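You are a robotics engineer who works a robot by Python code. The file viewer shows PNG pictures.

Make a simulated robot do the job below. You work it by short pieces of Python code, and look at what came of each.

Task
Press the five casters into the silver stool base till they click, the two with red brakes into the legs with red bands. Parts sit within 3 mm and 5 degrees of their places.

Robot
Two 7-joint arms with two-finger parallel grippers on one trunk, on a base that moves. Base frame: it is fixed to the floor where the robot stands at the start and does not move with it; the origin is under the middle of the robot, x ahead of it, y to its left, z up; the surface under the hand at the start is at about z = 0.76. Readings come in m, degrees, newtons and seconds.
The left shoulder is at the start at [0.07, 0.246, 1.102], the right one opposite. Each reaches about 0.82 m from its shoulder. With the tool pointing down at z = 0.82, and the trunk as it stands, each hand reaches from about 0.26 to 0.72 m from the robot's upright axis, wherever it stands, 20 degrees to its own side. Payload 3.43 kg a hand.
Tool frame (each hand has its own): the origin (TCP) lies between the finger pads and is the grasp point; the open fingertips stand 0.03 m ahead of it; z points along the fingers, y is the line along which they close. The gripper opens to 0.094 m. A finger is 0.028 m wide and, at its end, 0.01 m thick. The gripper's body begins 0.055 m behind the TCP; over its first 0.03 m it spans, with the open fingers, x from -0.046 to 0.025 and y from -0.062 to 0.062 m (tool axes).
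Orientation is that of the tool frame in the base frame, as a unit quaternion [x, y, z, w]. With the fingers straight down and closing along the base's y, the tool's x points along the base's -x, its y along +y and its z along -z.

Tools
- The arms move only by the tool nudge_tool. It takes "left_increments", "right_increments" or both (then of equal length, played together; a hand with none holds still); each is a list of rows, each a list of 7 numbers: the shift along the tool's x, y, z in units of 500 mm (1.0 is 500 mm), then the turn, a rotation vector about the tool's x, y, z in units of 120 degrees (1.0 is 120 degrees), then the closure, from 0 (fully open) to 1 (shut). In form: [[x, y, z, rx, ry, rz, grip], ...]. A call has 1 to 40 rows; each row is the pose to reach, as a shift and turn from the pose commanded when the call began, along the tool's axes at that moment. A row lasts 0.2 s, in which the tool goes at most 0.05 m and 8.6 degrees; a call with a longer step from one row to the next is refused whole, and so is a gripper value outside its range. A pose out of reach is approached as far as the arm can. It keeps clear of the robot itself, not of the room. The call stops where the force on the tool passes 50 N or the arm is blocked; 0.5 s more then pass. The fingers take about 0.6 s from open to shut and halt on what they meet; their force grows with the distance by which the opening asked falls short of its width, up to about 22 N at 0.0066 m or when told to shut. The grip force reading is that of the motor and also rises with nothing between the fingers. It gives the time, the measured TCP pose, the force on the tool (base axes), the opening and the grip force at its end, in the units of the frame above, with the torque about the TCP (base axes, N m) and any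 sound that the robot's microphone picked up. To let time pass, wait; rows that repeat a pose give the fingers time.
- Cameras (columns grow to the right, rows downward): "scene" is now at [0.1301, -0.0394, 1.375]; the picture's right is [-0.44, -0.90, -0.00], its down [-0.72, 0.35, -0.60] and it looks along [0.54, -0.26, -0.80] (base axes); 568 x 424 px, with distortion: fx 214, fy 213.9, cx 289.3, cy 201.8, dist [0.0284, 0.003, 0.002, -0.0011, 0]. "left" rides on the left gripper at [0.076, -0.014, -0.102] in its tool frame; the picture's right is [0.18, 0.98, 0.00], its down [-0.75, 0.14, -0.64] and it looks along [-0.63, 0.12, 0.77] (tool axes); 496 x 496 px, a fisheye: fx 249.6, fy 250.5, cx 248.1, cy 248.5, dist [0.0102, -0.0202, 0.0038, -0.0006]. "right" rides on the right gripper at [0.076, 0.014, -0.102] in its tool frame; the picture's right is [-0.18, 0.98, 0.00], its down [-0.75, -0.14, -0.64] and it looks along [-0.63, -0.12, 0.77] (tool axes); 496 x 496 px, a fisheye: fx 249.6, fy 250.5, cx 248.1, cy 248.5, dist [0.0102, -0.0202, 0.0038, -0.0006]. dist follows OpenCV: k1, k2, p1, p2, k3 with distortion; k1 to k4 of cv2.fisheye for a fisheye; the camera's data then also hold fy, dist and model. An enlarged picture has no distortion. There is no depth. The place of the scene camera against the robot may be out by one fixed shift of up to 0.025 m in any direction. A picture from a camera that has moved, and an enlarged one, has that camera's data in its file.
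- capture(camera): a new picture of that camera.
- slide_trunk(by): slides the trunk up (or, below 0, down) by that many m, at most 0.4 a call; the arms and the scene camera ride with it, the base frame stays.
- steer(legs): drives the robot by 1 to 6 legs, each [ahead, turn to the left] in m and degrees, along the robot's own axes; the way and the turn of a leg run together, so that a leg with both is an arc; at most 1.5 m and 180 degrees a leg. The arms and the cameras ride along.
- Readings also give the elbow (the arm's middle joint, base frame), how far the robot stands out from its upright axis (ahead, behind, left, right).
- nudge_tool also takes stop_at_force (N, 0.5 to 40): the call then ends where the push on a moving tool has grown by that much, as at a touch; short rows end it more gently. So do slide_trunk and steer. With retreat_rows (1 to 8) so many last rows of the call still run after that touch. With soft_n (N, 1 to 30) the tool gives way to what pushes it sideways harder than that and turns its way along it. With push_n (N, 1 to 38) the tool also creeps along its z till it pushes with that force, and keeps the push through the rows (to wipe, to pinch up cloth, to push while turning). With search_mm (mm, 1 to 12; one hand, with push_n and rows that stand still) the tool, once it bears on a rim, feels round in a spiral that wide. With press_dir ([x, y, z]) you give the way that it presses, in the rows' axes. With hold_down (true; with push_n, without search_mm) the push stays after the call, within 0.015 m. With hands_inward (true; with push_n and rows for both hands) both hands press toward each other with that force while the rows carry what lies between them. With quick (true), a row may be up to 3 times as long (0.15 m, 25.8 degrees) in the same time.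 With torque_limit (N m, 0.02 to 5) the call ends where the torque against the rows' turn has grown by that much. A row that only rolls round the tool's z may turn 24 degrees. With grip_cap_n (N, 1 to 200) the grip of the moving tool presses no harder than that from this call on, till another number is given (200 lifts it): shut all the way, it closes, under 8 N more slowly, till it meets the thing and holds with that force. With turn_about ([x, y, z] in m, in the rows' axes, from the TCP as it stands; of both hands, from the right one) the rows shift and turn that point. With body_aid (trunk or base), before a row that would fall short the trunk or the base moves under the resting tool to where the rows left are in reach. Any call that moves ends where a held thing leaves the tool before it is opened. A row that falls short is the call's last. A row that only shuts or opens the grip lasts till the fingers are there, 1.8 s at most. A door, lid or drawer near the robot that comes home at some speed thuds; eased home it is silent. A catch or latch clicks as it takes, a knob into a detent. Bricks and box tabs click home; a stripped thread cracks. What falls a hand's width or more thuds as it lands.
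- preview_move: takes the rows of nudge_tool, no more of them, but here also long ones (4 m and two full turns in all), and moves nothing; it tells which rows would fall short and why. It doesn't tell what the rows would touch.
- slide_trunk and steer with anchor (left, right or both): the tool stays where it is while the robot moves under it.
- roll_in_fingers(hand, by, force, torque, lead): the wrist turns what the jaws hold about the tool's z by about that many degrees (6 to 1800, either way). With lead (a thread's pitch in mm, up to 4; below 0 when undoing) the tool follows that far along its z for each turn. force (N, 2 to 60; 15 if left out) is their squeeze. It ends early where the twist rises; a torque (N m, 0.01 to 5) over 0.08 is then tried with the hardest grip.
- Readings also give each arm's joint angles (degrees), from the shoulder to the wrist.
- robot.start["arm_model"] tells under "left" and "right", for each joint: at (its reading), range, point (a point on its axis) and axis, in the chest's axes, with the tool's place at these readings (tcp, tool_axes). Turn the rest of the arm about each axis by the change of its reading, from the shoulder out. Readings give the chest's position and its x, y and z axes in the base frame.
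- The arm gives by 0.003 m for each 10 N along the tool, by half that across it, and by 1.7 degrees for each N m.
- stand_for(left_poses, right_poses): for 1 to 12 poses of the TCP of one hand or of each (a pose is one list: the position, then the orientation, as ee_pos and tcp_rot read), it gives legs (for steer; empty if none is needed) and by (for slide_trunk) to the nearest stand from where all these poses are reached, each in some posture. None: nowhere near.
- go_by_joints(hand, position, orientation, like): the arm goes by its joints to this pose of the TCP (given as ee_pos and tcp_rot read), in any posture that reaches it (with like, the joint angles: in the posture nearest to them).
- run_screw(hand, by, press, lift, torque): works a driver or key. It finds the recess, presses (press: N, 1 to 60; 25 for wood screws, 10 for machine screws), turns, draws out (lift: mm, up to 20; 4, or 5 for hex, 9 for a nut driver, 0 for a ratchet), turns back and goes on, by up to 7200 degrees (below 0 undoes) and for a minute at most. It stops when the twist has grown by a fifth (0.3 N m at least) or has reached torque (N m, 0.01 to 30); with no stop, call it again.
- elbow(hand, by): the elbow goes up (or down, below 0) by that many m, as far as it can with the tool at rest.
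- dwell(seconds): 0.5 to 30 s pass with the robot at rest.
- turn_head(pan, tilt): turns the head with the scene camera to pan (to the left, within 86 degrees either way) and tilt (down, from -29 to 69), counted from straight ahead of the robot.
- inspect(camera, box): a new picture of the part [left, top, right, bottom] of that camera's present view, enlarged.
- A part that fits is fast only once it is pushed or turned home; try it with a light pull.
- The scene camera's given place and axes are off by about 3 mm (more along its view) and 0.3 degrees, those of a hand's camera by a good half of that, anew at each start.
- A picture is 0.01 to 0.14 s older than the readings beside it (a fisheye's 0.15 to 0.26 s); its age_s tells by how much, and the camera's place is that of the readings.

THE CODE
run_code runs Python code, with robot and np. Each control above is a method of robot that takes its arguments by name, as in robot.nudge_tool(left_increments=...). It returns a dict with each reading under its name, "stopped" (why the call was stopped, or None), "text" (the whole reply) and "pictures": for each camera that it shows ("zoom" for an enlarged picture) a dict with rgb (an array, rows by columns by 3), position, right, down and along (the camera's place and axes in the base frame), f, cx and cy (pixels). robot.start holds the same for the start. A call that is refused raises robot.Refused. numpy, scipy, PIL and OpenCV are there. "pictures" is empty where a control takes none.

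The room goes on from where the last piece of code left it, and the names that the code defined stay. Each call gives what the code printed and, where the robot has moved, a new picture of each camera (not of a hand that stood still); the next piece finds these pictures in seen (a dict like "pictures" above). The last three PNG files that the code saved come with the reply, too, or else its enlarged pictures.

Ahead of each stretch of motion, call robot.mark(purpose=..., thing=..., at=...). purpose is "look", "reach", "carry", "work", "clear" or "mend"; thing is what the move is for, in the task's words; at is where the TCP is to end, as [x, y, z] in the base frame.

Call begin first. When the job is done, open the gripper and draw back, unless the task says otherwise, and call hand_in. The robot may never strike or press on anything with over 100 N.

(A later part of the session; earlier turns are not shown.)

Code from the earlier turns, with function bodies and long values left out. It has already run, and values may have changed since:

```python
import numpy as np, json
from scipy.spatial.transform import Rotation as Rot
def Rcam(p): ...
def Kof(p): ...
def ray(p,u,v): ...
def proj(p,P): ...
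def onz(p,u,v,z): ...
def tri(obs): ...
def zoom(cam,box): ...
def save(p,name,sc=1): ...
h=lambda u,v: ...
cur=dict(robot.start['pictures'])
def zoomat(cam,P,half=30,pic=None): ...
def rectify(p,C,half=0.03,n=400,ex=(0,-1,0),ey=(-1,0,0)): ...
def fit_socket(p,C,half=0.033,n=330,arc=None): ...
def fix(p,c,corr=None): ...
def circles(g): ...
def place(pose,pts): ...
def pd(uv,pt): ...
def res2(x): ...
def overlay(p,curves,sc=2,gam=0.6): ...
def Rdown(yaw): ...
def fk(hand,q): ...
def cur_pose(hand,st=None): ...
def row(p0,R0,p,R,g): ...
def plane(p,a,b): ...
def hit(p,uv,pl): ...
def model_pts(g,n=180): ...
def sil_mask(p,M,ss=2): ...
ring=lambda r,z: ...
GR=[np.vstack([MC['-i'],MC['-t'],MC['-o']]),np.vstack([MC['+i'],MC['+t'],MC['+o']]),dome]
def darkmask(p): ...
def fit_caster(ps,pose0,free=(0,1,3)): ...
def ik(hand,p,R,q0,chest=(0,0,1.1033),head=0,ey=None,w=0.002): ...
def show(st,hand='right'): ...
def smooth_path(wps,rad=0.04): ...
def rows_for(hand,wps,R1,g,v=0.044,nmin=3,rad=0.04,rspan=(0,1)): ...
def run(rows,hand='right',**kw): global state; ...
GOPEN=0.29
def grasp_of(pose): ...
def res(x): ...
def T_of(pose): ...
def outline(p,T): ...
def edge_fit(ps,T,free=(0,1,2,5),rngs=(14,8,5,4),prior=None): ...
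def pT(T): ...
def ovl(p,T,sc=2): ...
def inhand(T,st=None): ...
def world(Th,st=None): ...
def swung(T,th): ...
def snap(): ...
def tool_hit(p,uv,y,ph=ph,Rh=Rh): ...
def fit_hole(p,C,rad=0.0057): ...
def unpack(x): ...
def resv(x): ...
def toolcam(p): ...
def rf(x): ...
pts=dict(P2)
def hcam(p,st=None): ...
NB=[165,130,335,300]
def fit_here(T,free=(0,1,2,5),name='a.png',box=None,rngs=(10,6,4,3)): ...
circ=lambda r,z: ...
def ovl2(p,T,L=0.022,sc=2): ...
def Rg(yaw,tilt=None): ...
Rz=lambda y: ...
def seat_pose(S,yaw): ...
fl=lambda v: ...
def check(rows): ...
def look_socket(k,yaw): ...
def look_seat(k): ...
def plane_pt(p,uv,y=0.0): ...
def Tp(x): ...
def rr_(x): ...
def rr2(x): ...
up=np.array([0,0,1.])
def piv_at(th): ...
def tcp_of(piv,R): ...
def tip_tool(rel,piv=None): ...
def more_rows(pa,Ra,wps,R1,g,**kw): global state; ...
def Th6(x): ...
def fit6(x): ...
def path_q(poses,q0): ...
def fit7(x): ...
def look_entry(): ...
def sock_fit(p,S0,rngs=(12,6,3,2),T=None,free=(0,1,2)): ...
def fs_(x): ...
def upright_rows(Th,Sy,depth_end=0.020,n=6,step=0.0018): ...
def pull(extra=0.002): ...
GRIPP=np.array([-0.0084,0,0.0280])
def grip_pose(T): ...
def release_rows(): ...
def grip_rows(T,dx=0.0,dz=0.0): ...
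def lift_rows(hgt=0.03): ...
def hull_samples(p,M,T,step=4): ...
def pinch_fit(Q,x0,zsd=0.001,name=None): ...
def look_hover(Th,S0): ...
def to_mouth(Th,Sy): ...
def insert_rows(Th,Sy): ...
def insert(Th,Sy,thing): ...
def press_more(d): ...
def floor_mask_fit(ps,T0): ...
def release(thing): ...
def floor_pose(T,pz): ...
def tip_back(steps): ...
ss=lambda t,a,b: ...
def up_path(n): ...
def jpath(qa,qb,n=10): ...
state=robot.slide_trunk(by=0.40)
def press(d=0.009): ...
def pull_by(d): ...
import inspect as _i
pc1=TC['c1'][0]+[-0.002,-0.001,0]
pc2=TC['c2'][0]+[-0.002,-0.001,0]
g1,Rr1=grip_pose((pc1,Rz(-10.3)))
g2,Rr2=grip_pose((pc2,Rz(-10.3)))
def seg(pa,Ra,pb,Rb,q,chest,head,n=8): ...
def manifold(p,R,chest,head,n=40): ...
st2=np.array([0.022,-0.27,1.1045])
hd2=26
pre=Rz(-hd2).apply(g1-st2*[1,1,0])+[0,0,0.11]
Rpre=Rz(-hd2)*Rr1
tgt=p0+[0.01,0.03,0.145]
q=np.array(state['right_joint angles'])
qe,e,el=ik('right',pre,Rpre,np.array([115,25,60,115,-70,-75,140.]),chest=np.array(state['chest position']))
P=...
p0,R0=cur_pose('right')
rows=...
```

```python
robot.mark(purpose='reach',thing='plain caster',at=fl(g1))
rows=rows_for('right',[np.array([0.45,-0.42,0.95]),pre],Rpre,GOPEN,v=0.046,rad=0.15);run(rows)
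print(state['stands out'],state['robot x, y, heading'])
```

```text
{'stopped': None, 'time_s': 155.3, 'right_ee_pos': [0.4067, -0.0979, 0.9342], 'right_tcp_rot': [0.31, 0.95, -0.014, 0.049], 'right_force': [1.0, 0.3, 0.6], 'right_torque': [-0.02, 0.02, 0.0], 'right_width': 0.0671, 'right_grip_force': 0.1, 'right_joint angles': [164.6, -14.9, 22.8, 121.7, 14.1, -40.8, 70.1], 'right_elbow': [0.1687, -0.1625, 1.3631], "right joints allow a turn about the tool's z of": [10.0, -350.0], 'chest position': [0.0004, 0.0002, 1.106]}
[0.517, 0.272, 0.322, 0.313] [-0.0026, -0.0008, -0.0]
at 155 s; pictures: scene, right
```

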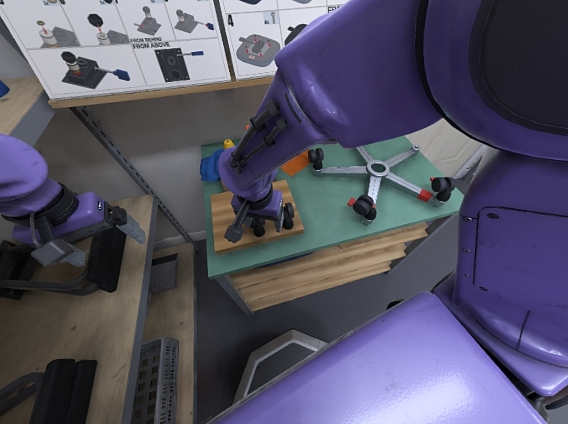

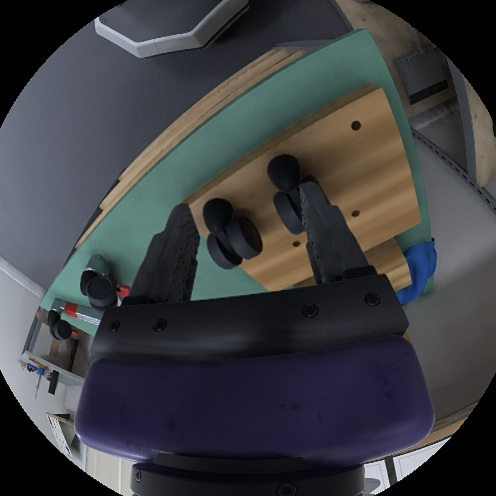

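```python
robot.mark(purpose='reach',thing='plain caster',at=fl(g1+up*0.11))
state=robot.steer(legs=[[0,-84.8],[0.27,0],[0,110.8]]);print(state['text'])
```

```text
time_s: 165.5
left_ee_pos: [0.3554, 0.1134, 0.9893]
left_tcp_rot: [-0.234, 0.972, 0.002, 0.001]
left_force: [-0.3, -0.6, 0.9]
left_torque: [0.04, 0.05, 0.03]
left_width: 0.094
left_grip_force: 0.1
left_joint angles: [161.1, 4.9, 10.5, 112.0, 5.2, -59.0, 31.3]
left_elbow: [0.0861, 0.0486, 1.369]
right_ee_pos: [0.4417, -0.1774, 0.9338]
right_tcp_rot: [0.082, 0.995, -0.001, 0.052]
right_force: [0.1, 0.6, -0.8]
right_torque: [-0.01, 0.02, -0.06]
right_width: 0.0671
right_grip_force: 0.0
right_joint angles: [164.6, -14.9, 22.8, 121.7, 14.1, -40.7, 70.0]
right_elbow: [0.2585, -0.3399, 1.3634]
trunk travel left (down, up): [-0.686, 0.154]
robot x, y, heading: [0.0314, -0.2753, 26.7]
stands out: [0.517, 0.272, 0.32, 0.313]
chest position: [0.0343, -0.2719, 1.1052]
chest axes: [[0.8934, 0.4493, -0.0002], [-0.4493, 0.8934, 0.0002], [0.0002, -0.0001, 1.0]]
head pan, tilt: [-26.0, 53.1]
at 165 s; pictures: scene, right, left
```

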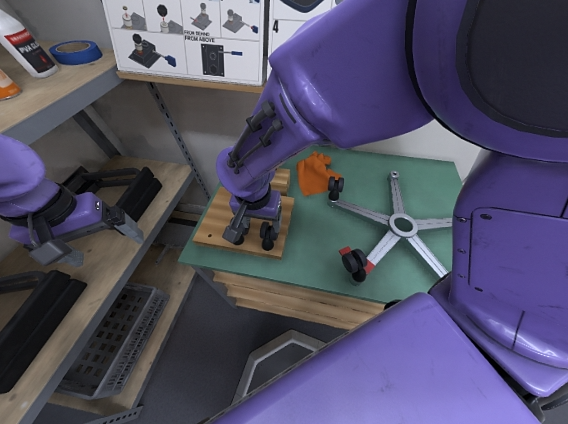

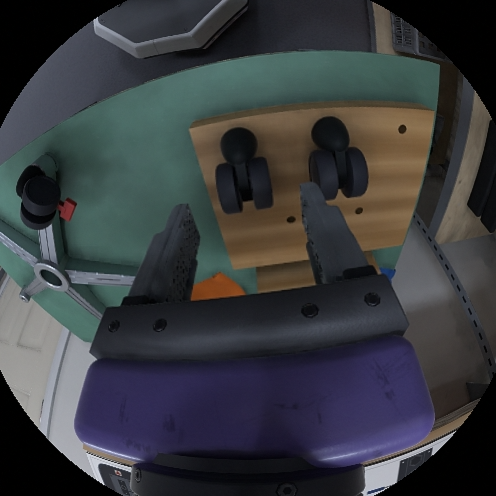

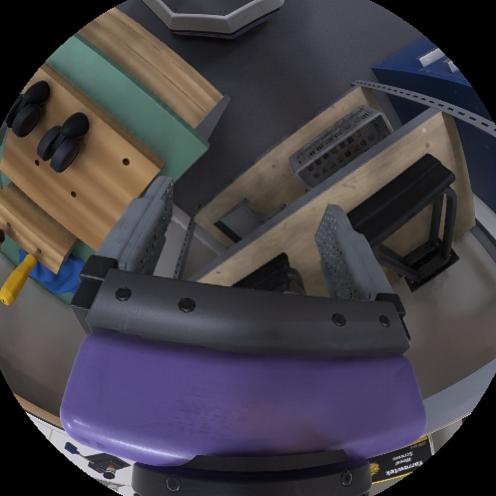

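```python
snap()
T,z=fit_here((pc1,Rz(-10.3)),free=(0,1,5),box=[185,110,305,230],rngs=(16,10,6,4,3));T1n=T
T2n,z=fit_here((pc2,Rz(-10.3)),free=(0,1,5),box=[278,100,398,220],rngs=(16,10,6,4,3),name='b.png')
g,Rr=grip_pose((T1n[0],Rz(-10.3)))
rows=rows_for('right',[g+up*0.06,g+up*0.02],Rr,GOPEN,v=0.03,rad=0.03);check(rows)
# preview of the later carry
p0,R0=cur_pose('right')
for nm,yaw in (('B',-15),('C',-35)):
    S=pts[nm]
    seq=[(g,Rr),(g+up*0.04,Rg(-10.3,21)),(g+up*0.10,Rg(-10.3,21)),(S+[-0.02,0,0.125],Rg(yaw,24)),(S+[-0.02,0,0.05],Rg(yaw,24)),(S+[-0.012,0,0.015],Rg(yaw,9))]
    print(nm,robot.preview_move(right_increments=[row(p0,R0,a,b,GOPEN) for a,b in seq])['text'])
```

```text
fit [ 0.4435 -0.1824  0.788 ] rpy [ 0.    0.   -9.63] 0.62 | in hand [ 0.0125 -0.0056  0.1453] [-0.4   5.95 -0.23]
fit [ 0.4597 -0.0934  0.788 ] rpy [  0.     0.   -10.71] 0.57 | in hand [0.0112 0.0849 0.146 ] [-0.51  5.94 -1.31]
every row is in reach 5
B every row is in reach
C right hand would fall short: row 4, 5, 6 (row 4: joint 4 at its end (1 is at the shoulder); short by 0.519 m and 20.0 degrees; another posture of the arm reaches the last pose; with body_aid the robot looks for a place from which the rows are in reach)
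at 165 s; pictures: scene, a.png, b.png
```

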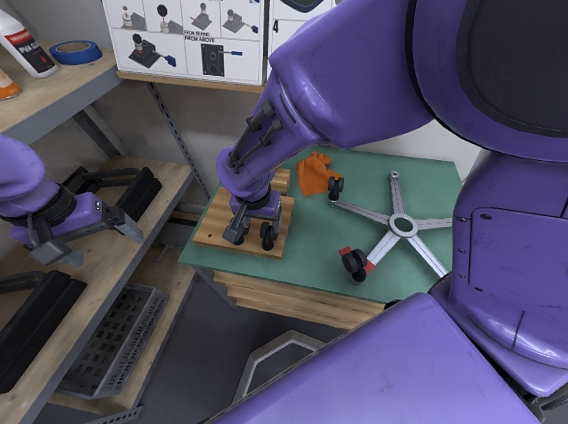

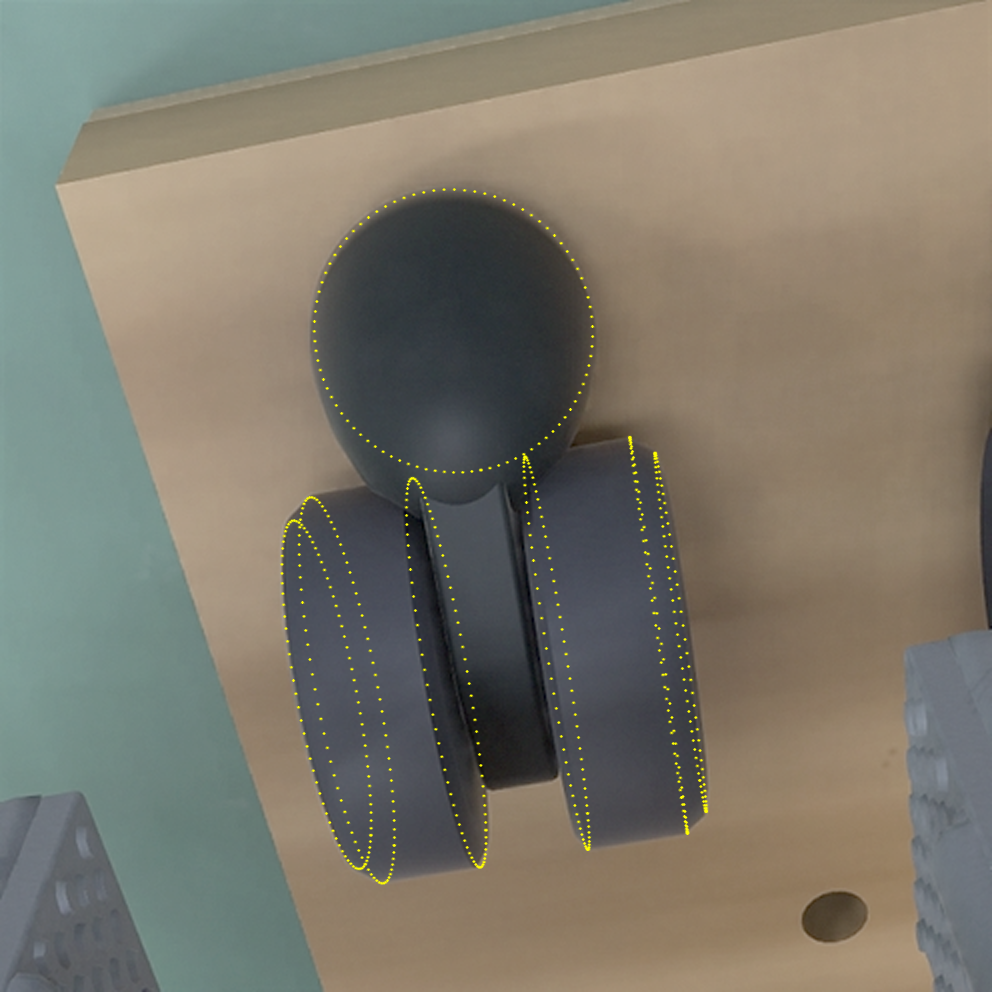

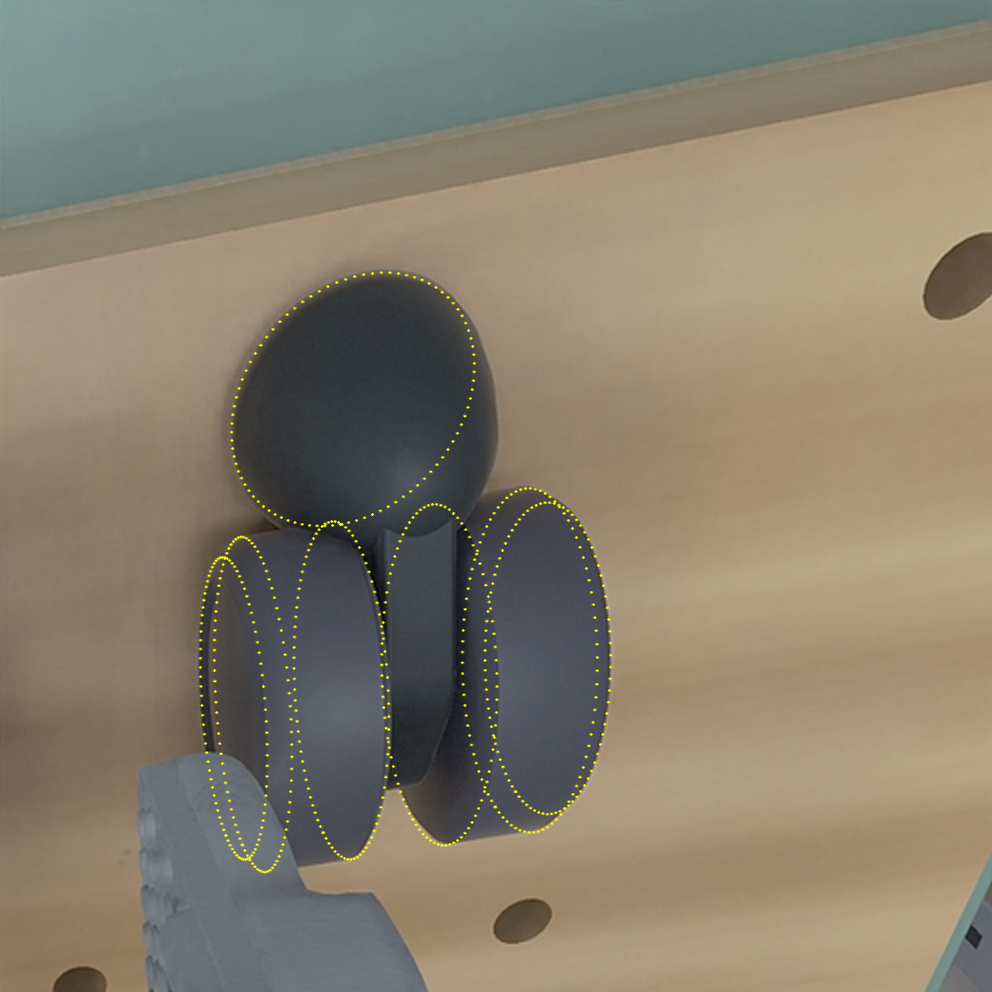

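```python
robot.mark(purpose='reach',thing='plain caster',at=fl(g))
run(rows)
T,z=fit_here((T1n[0],Rz(-10.3)))
g,rows=grip_rows(T);print(g)
```

```text
{'stopped': None, 'time_s': 166.9, 'right_ee_pos': [0.4316, -0.1802, 0.842], 'right_tcp_rot': [0.09, 0.995, -0.003, 0.051], 'right_force': [0.4, 0.1, -0.5], 'right_torque': [0.01, -0.01, -0.03], 'right_width': 0.0671, 'right_grip_force': 0.1, 'right_joint angles': [148.2, -15.4, 22.7, 121.5, -7.6, -24.7, 83.4], 'right_elbow': [0.3173, -0.309, 1.3269], "right joints allow a turn about the tool's z of": [0.0, -320.0], 'chest position': [0.0342, -0.2716, 1.1054]}
fit [ 0.4421 -0.1805  0.7862] rpy [  0.     0.   -10.12] 0.75 | in hand [-0.0046  0.0014  0.0566] [-0.16  5.85  0.21]
[ 0.4313 -0.1786  0.8199]
at 167 s; pictures: scene, right, a.png
```

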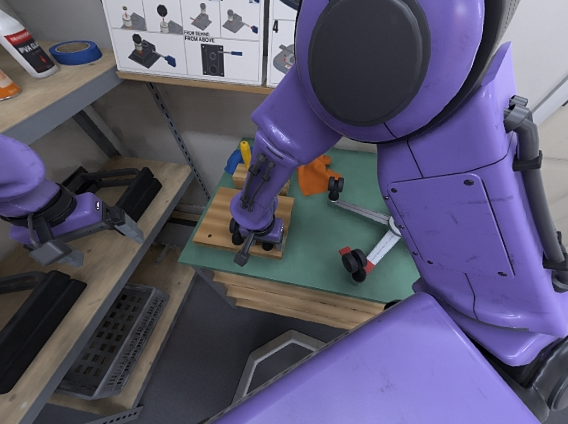

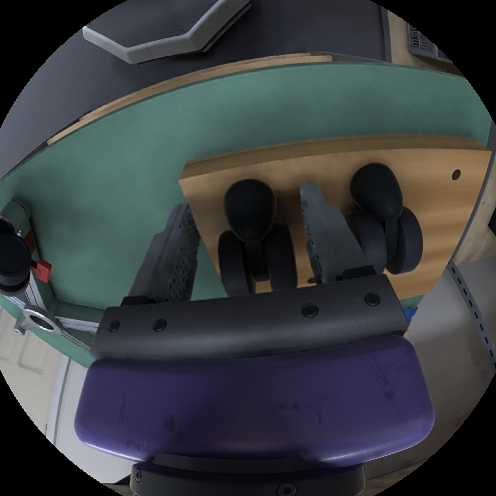

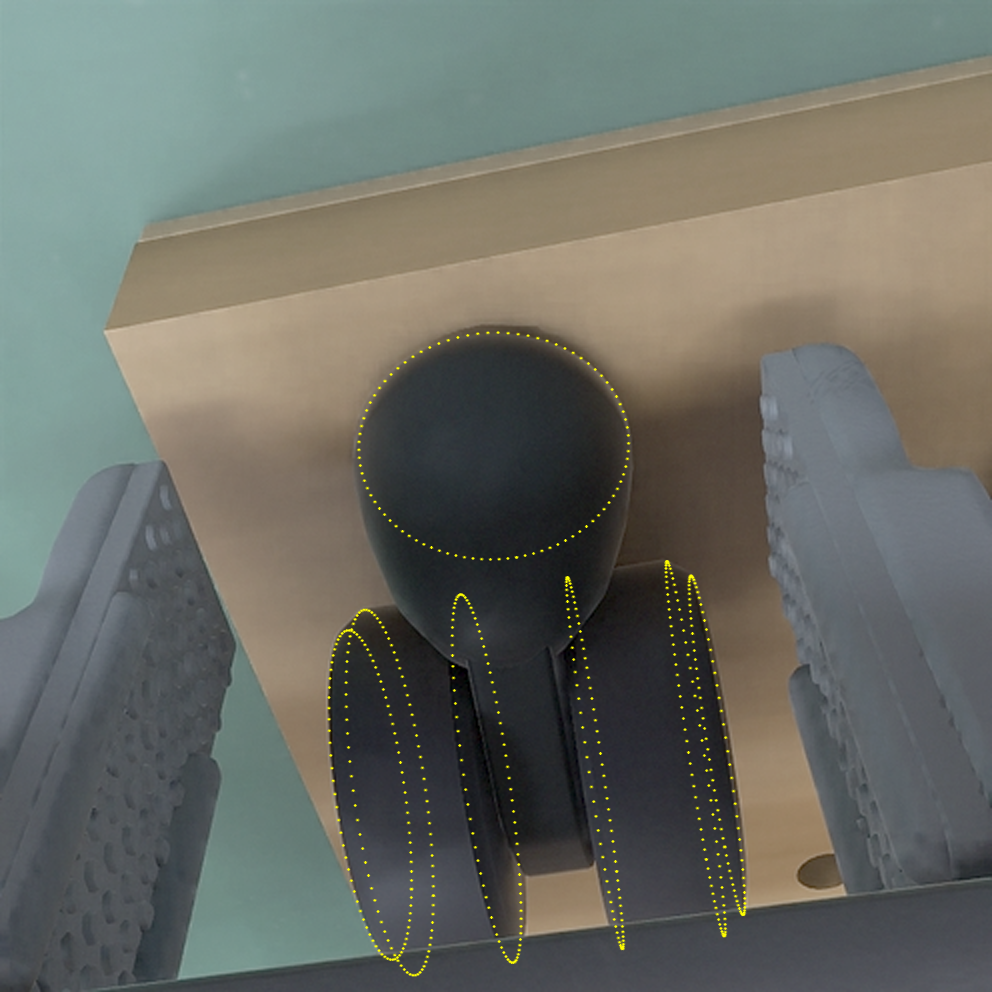

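```python
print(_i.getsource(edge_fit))
gg=GR[2];print(np.unique(np.round(np.c_[gg[:,2],np.hypot(gg[:,0],gg[:,1])],4),axis=0))
for zz in (0.785,0.7865,0.788):
    Tz,e=edge_fit([z],(np.r_[T[0][:2],zz],T[1]),(0,1,5),(10,6,4,3));print(pT(Tz),e)
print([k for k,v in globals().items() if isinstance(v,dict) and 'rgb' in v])
```

```text
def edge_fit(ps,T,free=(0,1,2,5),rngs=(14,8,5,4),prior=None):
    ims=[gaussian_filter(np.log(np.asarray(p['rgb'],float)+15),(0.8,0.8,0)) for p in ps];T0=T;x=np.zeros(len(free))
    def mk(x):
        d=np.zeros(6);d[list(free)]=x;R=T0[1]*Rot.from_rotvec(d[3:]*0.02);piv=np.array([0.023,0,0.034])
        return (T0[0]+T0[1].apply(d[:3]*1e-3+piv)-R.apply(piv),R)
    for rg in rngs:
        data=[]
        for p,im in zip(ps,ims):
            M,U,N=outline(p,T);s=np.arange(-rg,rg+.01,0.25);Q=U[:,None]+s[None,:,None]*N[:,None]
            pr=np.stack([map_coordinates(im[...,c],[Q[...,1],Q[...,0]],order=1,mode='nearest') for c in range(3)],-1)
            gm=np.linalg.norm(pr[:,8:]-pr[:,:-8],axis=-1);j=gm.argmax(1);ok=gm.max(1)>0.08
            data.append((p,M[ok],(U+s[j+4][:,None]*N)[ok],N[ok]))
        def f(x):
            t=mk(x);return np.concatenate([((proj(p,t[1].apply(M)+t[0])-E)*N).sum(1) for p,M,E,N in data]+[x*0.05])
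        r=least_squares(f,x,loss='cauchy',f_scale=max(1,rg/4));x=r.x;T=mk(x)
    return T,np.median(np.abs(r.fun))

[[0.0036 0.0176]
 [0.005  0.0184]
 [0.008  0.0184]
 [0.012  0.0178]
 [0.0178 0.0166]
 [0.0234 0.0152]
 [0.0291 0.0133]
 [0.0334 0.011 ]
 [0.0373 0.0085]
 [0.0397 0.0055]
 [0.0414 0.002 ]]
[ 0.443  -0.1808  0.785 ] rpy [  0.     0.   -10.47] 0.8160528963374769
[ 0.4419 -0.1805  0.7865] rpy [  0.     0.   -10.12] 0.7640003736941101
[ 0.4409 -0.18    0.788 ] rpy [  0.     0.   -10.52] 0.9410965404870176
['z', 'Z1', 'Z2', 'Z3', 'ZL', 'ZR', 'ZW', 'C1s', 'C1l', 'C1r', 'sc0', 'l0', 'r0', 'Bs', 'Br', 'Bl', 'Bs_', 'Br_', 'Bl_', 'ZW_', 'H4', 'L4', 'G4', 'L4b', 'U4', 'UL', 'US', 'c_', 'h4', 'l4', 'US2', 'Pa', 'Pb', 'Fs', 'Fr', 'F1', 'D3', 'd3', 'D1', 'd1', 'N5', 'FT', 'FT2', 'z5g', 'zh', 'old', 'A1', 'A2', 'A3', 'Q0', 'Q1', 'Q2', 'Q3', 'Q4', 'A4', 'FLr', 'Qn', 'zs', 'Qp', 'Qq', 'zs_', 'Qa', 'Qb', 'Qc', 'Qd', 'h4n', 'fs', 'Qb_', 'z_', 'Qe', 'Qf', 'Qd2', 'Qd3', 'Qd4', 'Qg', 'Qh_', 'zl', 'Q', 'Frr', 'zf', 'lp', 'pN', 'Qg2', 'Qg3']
at 167 s; pictures: none, as the robot has not moved
```

```python
g,rows=grip_rows((np.array([0.4416,-0.1804,0.7868]),Rz(-10.3)));print(g)
run(rows)
Tg,zg=fit_here((T[0],Rz(-10.3)))
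```

```text
[ 0.4308 -0.1784  0.8205]
{'stopped': None, 'time_s': 169.3, 'left_mean force': [-0.03, 0.08, 0.03], 'right_ee_pos': [0.4319, -0.1777, 0.8221], 'right_tcp_rot': [0.091, 0.994, -0.005, 0.055], 'right_force': [0.2, -0.4, 6.2], 'right_mean force': [-0.27, -0.49, 4.48], 'right_torque': [0.0, -0.04, -0.03], 'right_width': 0.0348, 'right_grip_force': 22.4, 'right_joint angles': [141.0, -9.4, 25.3, 120.2, -33.6, -26.3, 106.5], 'right_elbow': [0.3583, -0.3163, 1.3088], "right joints allow a turn about the tool's z of": [30.0, -320.0], 'chest position': [0.0333, -0.2729, 1.1065]}
fit [ 0.4417 -0.1787  0.7908] rpy [ 0.    0.   -8.43] 0.63 | in hand [-0.0063  0.0008  0.0321] [0.22 6.33 2.04]
at 169 s; pictures: scene, right, a.png
```

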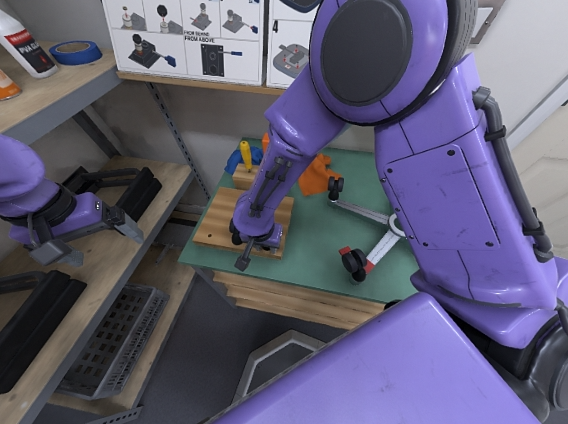

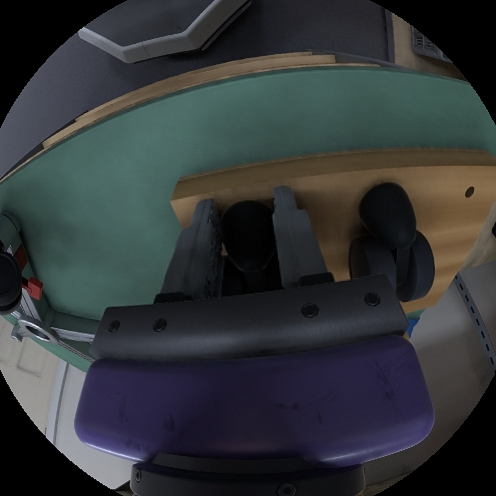

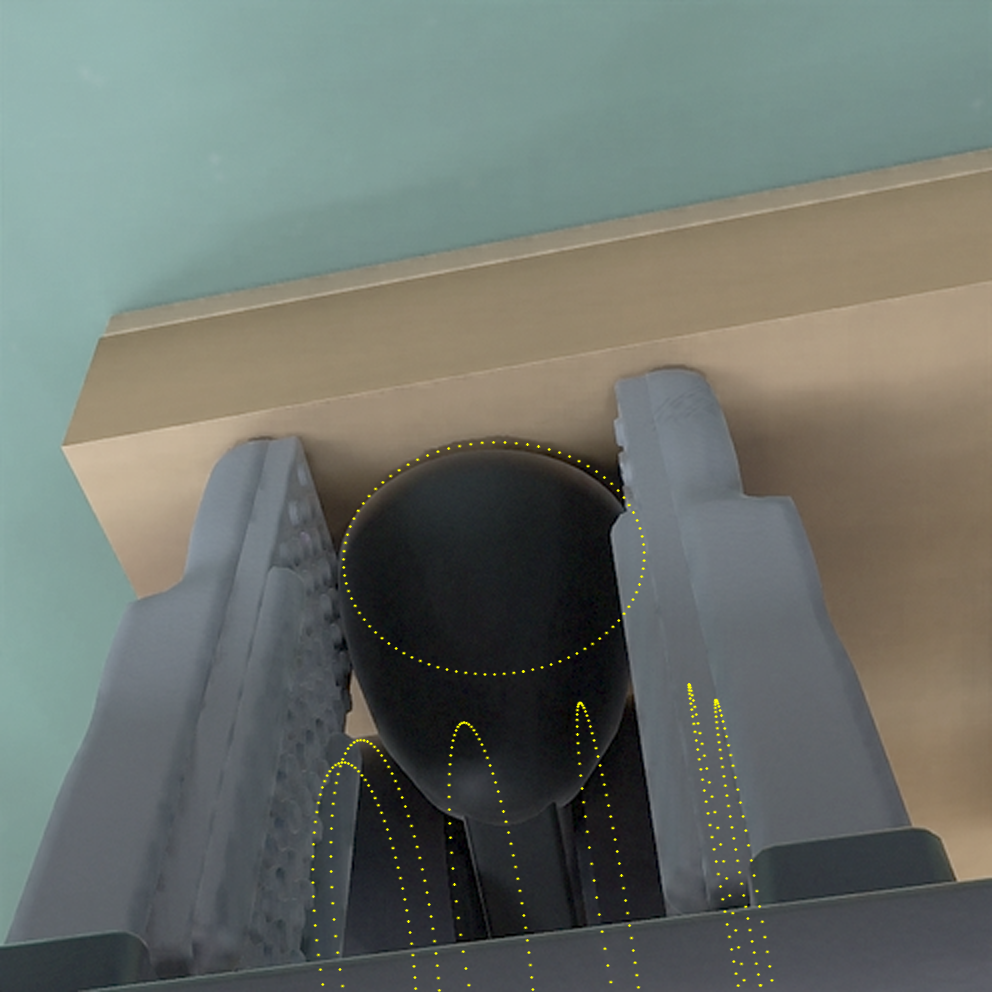

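```python
S=pts['B'].copy();S[2]=0.7953
robot.mark(purpose='carry',thing='plain caster',at=fl(S+[-0.025,0.006,0.055]))
rows,pa,Ra=lift_rows(0.02);check(rows);run(rows)
Q=zoom('right',NB)
x,TH_,e=pinch_fit(Q,[-0.0065,0,0.0285,8.5,0],name='a.png');print(x,e)
```

```text
every row is in reach 9
{'stopped': None, 'time_s': 172.2, 'right_ee_pos': [0.4195, -0.1753, 0.8587], 'right_tcp_rot': [0.089, 0.979, -0.018, 0.181], 'right_force': [0.9, 0.4, -1.7], 'right_torque': [0.0, 0.03, -0.02], 'right_width': 0.0348, 'right_grip_force': 21.3, 'right_joint angles': [146.2, -8.3, 35.8, 126.0, -58.9, -41.3, 144.5], 'right_elbow': [0.3397, -0.3286, 1.3267], "right joints allow a turn about the tool's z of": [30.0, -340.0], 'chest position': [0.0337, -0.2725, 1.1063]}
[-0.0092 -0.0001  0.0294  8.5614 -0.9928] 0.25985948250499724
at 172 s; pictures: scene, right, a.png
```

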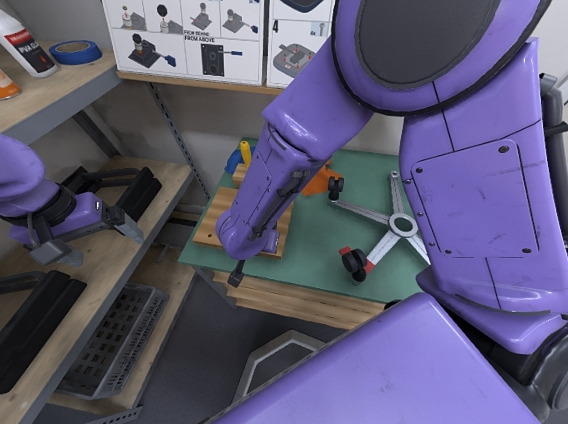

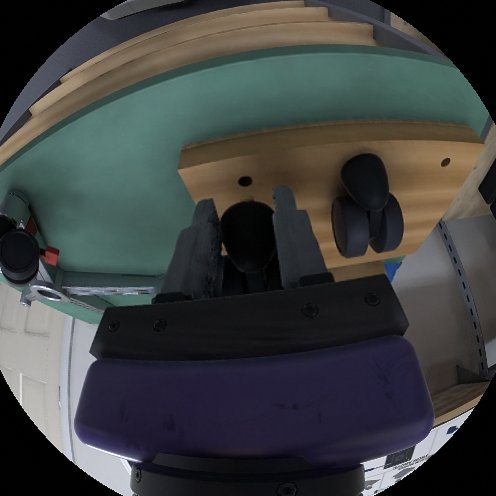

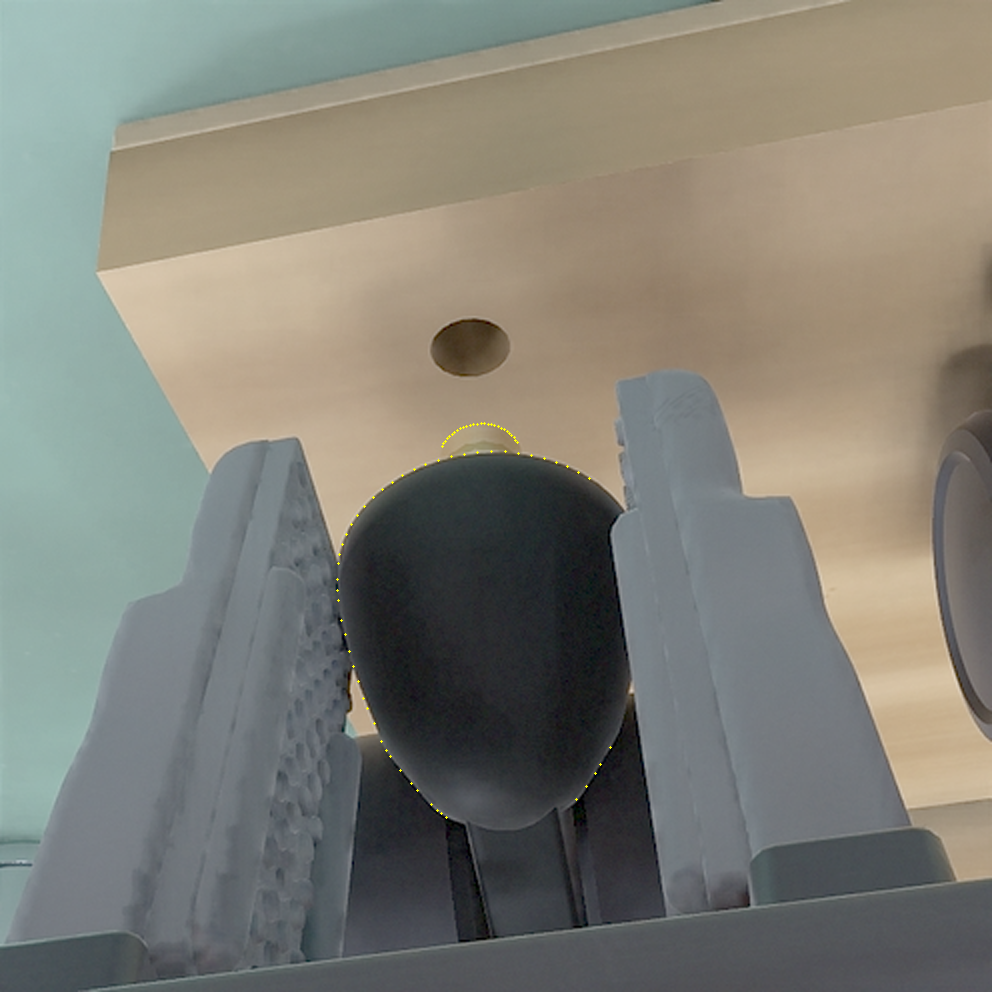

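```python
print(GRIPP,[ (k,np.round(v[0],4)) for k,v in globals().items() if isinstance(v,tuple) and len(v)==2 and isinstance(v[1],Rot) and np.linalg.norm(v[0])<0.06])
Qz=hcam(zoom('right',[225,175,270,220]));Tn=world(TH_)
save(overlay(Qz,[Tn[1].apply(circ(0.0054,-0.0185))+Tn[0]],2,0.8),'a.png')
YS=-15;Re=Rg(YS,x[3]+15);tt=TH_[1].apply([0,0,-0.02])+TH_[0];hov=S+[0,0,0.014]-Re.apply(tt);print(hov)
p0,R0=cur_pose('right')
rows=rows_for('right',[np.array([0.45,-0.27,0.885]),np.array([0.50,-0.45,0.885]),np.array([0.64,-0.59,0.885]),hov],Re,1.0,v=0.03,rad=0.08);check(rows)
P=np.array([p0+R0.apply(np.array(r[:3])*0.5) for r in rows]);print(P.round(3))
for nm in ('A','R1'): print(nm,np.linalg.norm(P[:,:2]-pts[nm][:2],axis=1).min())
```

```text
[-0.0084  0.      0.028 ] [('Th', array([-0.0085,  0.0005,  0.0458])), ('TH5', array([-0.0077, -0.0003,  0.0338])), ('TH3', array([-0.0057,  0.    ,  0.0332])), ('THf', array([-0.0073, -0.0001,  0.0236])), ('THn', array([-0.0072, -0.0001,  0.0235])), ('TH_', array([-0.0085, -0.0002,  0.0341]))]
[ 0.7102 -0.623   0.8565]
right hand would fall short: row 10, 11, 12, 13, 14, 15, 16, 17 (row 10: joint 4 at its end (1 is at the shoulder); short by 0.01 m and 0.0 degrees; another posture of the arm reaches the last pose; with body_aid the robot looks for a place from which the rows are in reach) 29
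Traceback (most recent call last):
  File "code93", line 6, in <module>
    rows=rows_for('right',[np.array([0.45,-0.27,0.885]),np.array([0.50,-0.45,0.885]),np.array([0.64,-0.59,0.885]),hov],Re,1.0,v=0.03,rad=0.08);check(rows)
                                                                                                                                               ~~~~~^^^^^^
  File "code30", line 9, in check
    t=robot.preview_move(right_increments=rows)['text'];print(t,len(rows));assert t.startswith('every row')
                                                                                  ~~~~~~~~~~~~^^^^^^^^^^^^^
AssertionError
at 172 s; pictures: scene, a.png
```

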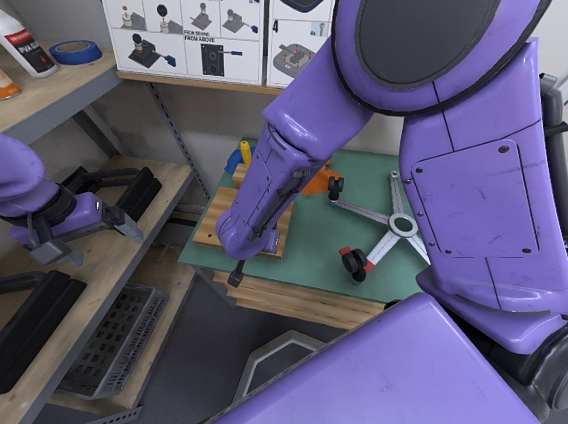

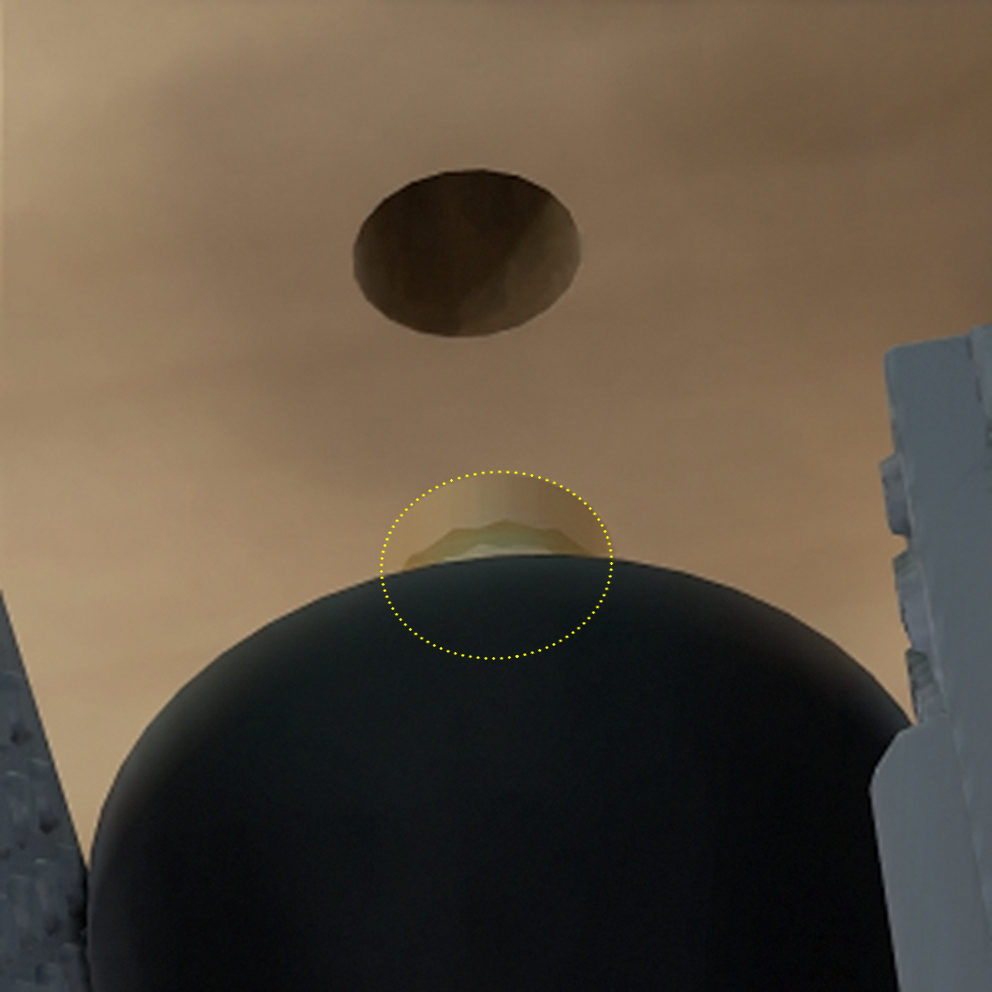

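```python
rows=rows_for('right',[np.array([0.485,-0.25,0.925]),np.array([0.665,-0.53,0.925]),hov],Re,1.0,v=0.03,rad=0.06);check(rows)
P=np.array([p0+R0.apply(np.array(r[:3])*0.5) for r in rows]);dA=np.linalg.norm(P[:,:2]-pts['A'][:2],axis=1);print(P[dA<0.12].round(3))
run(rows)
cur['right']=robot.capture(camera='right')['pictures']['right']
Q=zoom('right',NB);x2,TH2_,e=pinch_fit(Q,x,name='a.png');print(x2,e)
Sy,tip=look_hover(TH_,S)
```

```text
every row is in reach 29
[[ 0.537 -0.331  0.925]
 [ 0.553 -0.355  0.925]
 [ 0.569 -0.38   0.925]
 [ 0.584 -0.405  0.925]
 [ 0.6   -0.429  0.925]
 [ 0.616 -0.453  0.925]
 [ 0.631 -0.477  0.925]
 [ 0.645 -0.5    0.924]]
{'stopped': None, 'time_s': 178.7, 'right_ee_pos': [0.711, -0.6221, 0.8571], 'right_tcp_rot': [0.124, 0.971, -0.024, 0.203], 'right_force': [0.3, -0.3, -0.8], 'right_torque': [0.0, 0.03, -0.01], 'right_width': 0.0348, 'right_grip_force': 22.1, 'right_joint angles': [156.9, 48.4, -27.8, 97.0, -56.1, -25.6, 49.5], 'right_elbow': [0.3936, -0.6204, 1.2616], "right joints allow a turn about the tool's z of": [220.0, -230.0], 'chest position': [0.0348, -0.2708, 1.1048]}
[-0.0092 -0.0001  0.0294  9.118  -0.8866] 0.271221425576805
socket [ 0.7345 -0.6287  0.7961] 0.43 227 tip-socket [0.0022 0.0002 0.0139] axis [-0.2594  0.0115  0.9657]
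at 179 s; pictures: scene, right, a.png, b.png
```

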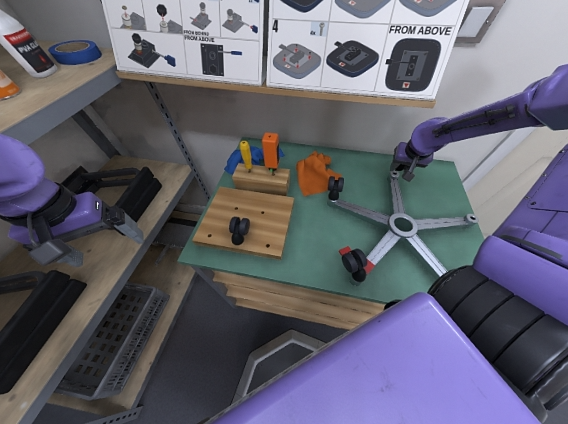

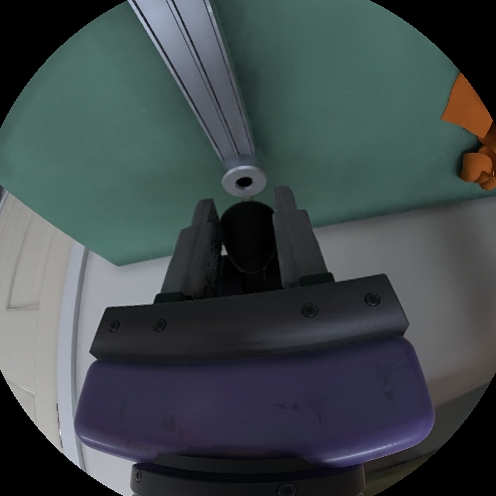

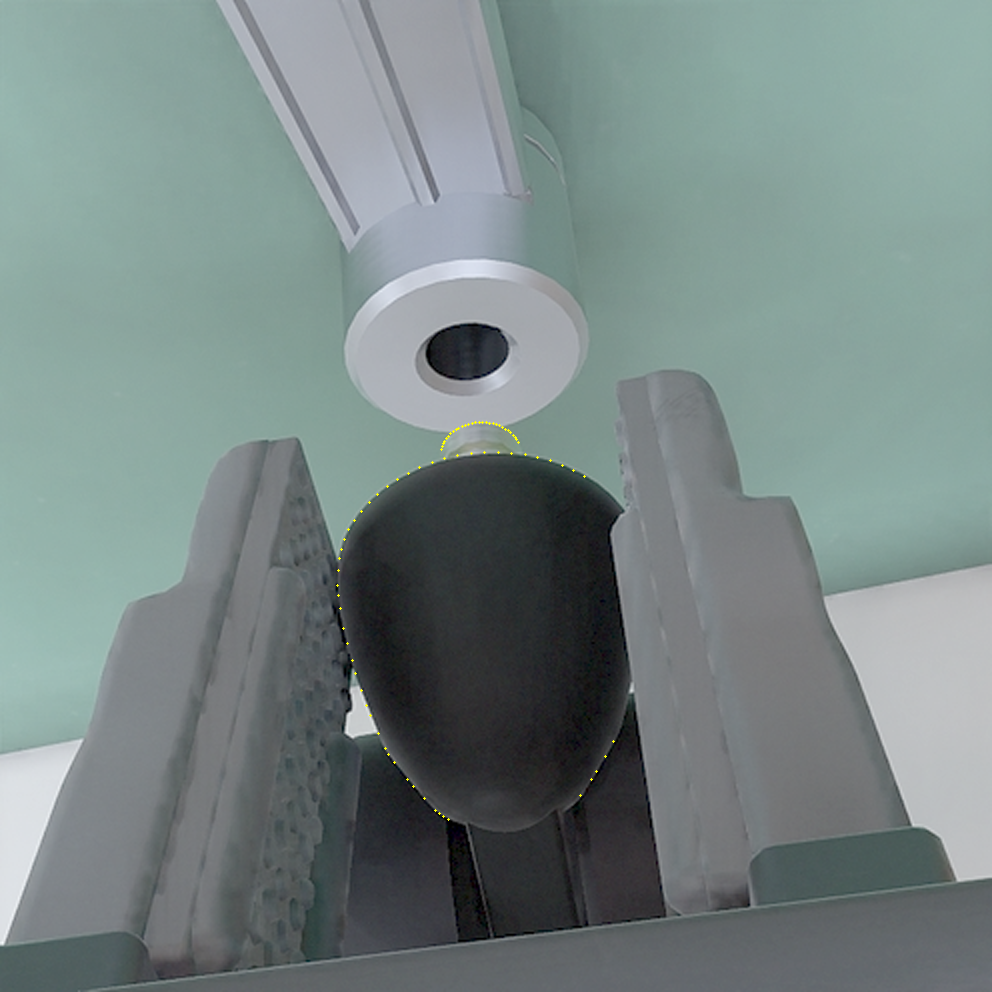

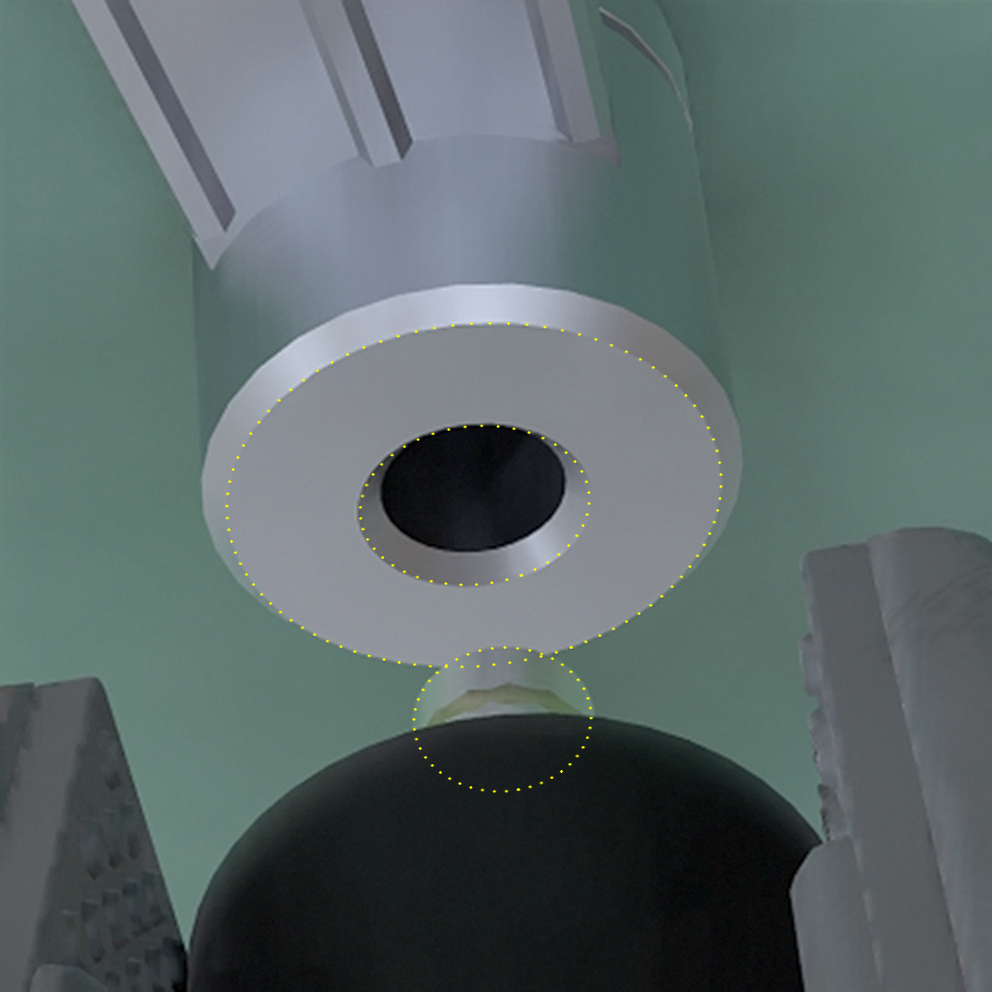

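```python
TH_=TH2_
Sy,tip=to_mouth(TH_,Sy)
```

```text
move [-0.0013 -0.0003 -0.0117]
{'stopped': None, 'time_s': 180.0, 'right_ee_pos': [0.7115, -0.6227, 0.846], 'right_tcp_rot': [0.125, 0.971, -0.024, 0.203], 'right_force': [-1.4, 0.8, -1.1], 'right_torque': [0.0, 0.04, 0.02], 'right_width': 0.0348, 'right_grip_force': 21.9, 'right_joint angles': [154.6, 48.7, -27.0, 96.5, -57.5, -24.0, 50.4], 'right_elbow': [0.3991, -0.6194, 1.2574], "right joints allow a turn about the tool's z of": [220.0, -230.0], 'chest position': [0.0349, -0.2708, 1.1045]}
socket [ 0.7238 -0.6255  0.8045] 0.24 144 tip-socket [ 0.0138 -0.0006 -0.0058] axis [-0.2499  0.0098  0.9682]
at 180 s; pictures: scene, right, b.png
```

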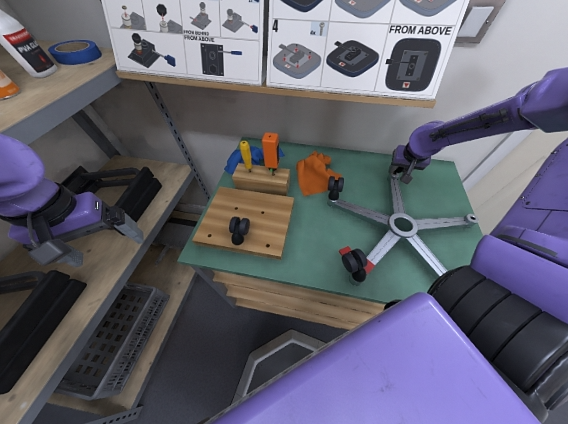

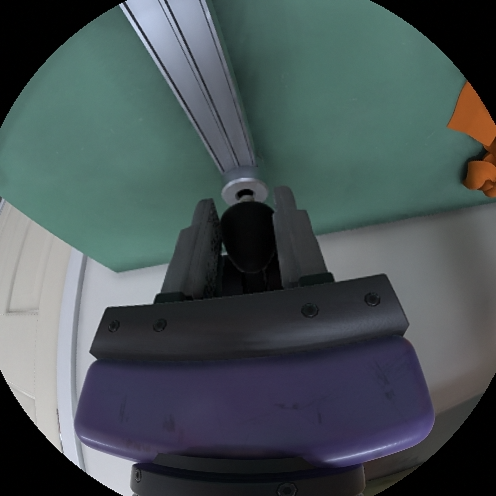

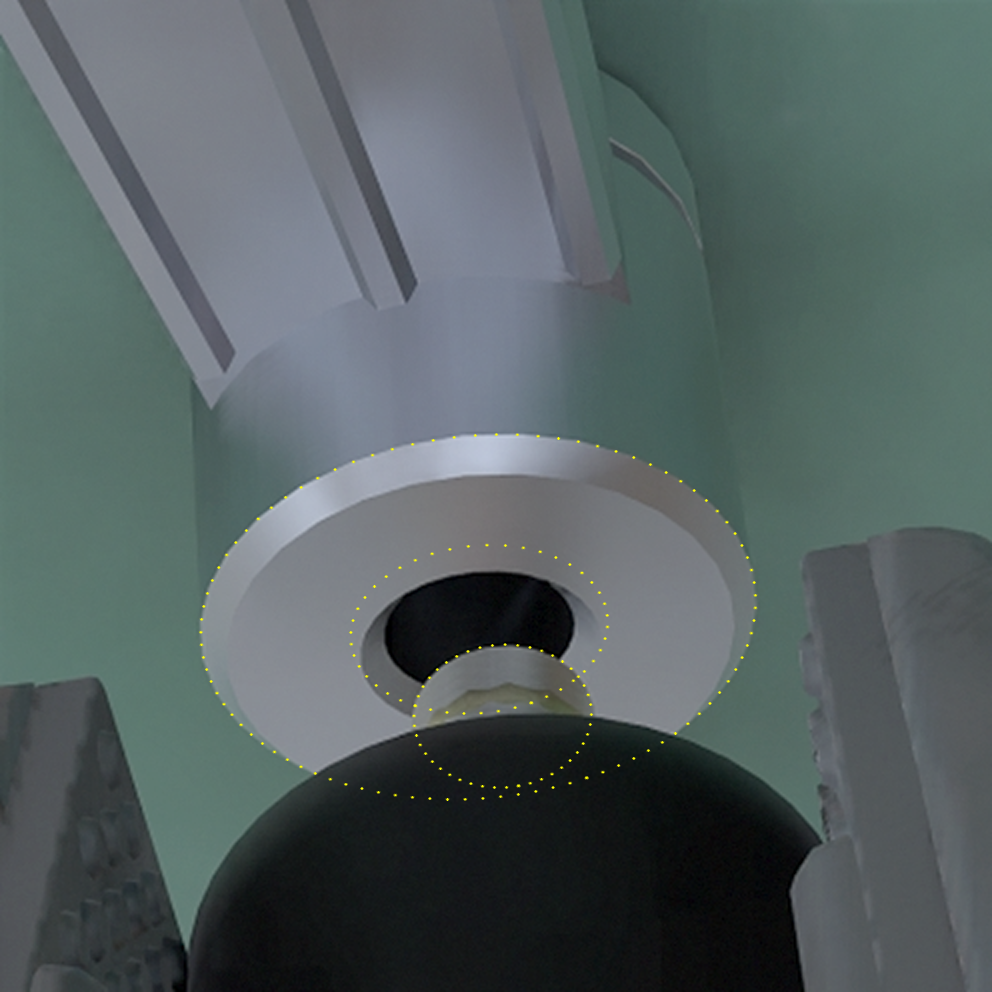

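```python
def look2(Th,S0,rngs=(10,6,3,2),free=(0,1,2)):
    Qe=hcam(zoom('right',[207,145,287,225]));Tn=world(Th);tip=Tn[1].apply([0,0,-0.02])+Tn[0]
    Sy,e,n=sock_fit(Qe,S0,rngs,T=Tn,free=free);print('socket',Sy,round(e,2),n,'tip-socket',Rz(-YS).apply(tip-Sy),'axis',Rz(-YS).apply(Tn[1].apply([0,0,1])))
    save(overlay(Qe,[circ(0.0155,0)+Sy,circ(0.0072,0)[::2]+Sy,Tn[1].apply(circ(0.0054,-0.0185)[::2])+Tn[0]],2,0.7),'b.png');return Sy,tip
SB=np.array([0.7345,-0.6287,0.7961])
Sy,tip=look2(TH_,SB,free=(0,1))
Sy,tip=look2(TH_,Sy,(4,3,2))
```

```text
socket [ 0.7351 -0.6299  0.7961] 0.47 171 tip-socket [0.0018 0.0008 0.0026] axis [-0.2499  0.0098  0.9682]
socket [ 0.7351 -0.6299  0.7961] 0.42 170 tip-socket [0.0018 0.0008 0.0026] axis [-0.2499  0.0098  0.9682]
at 180 s; pictures: b.png
```

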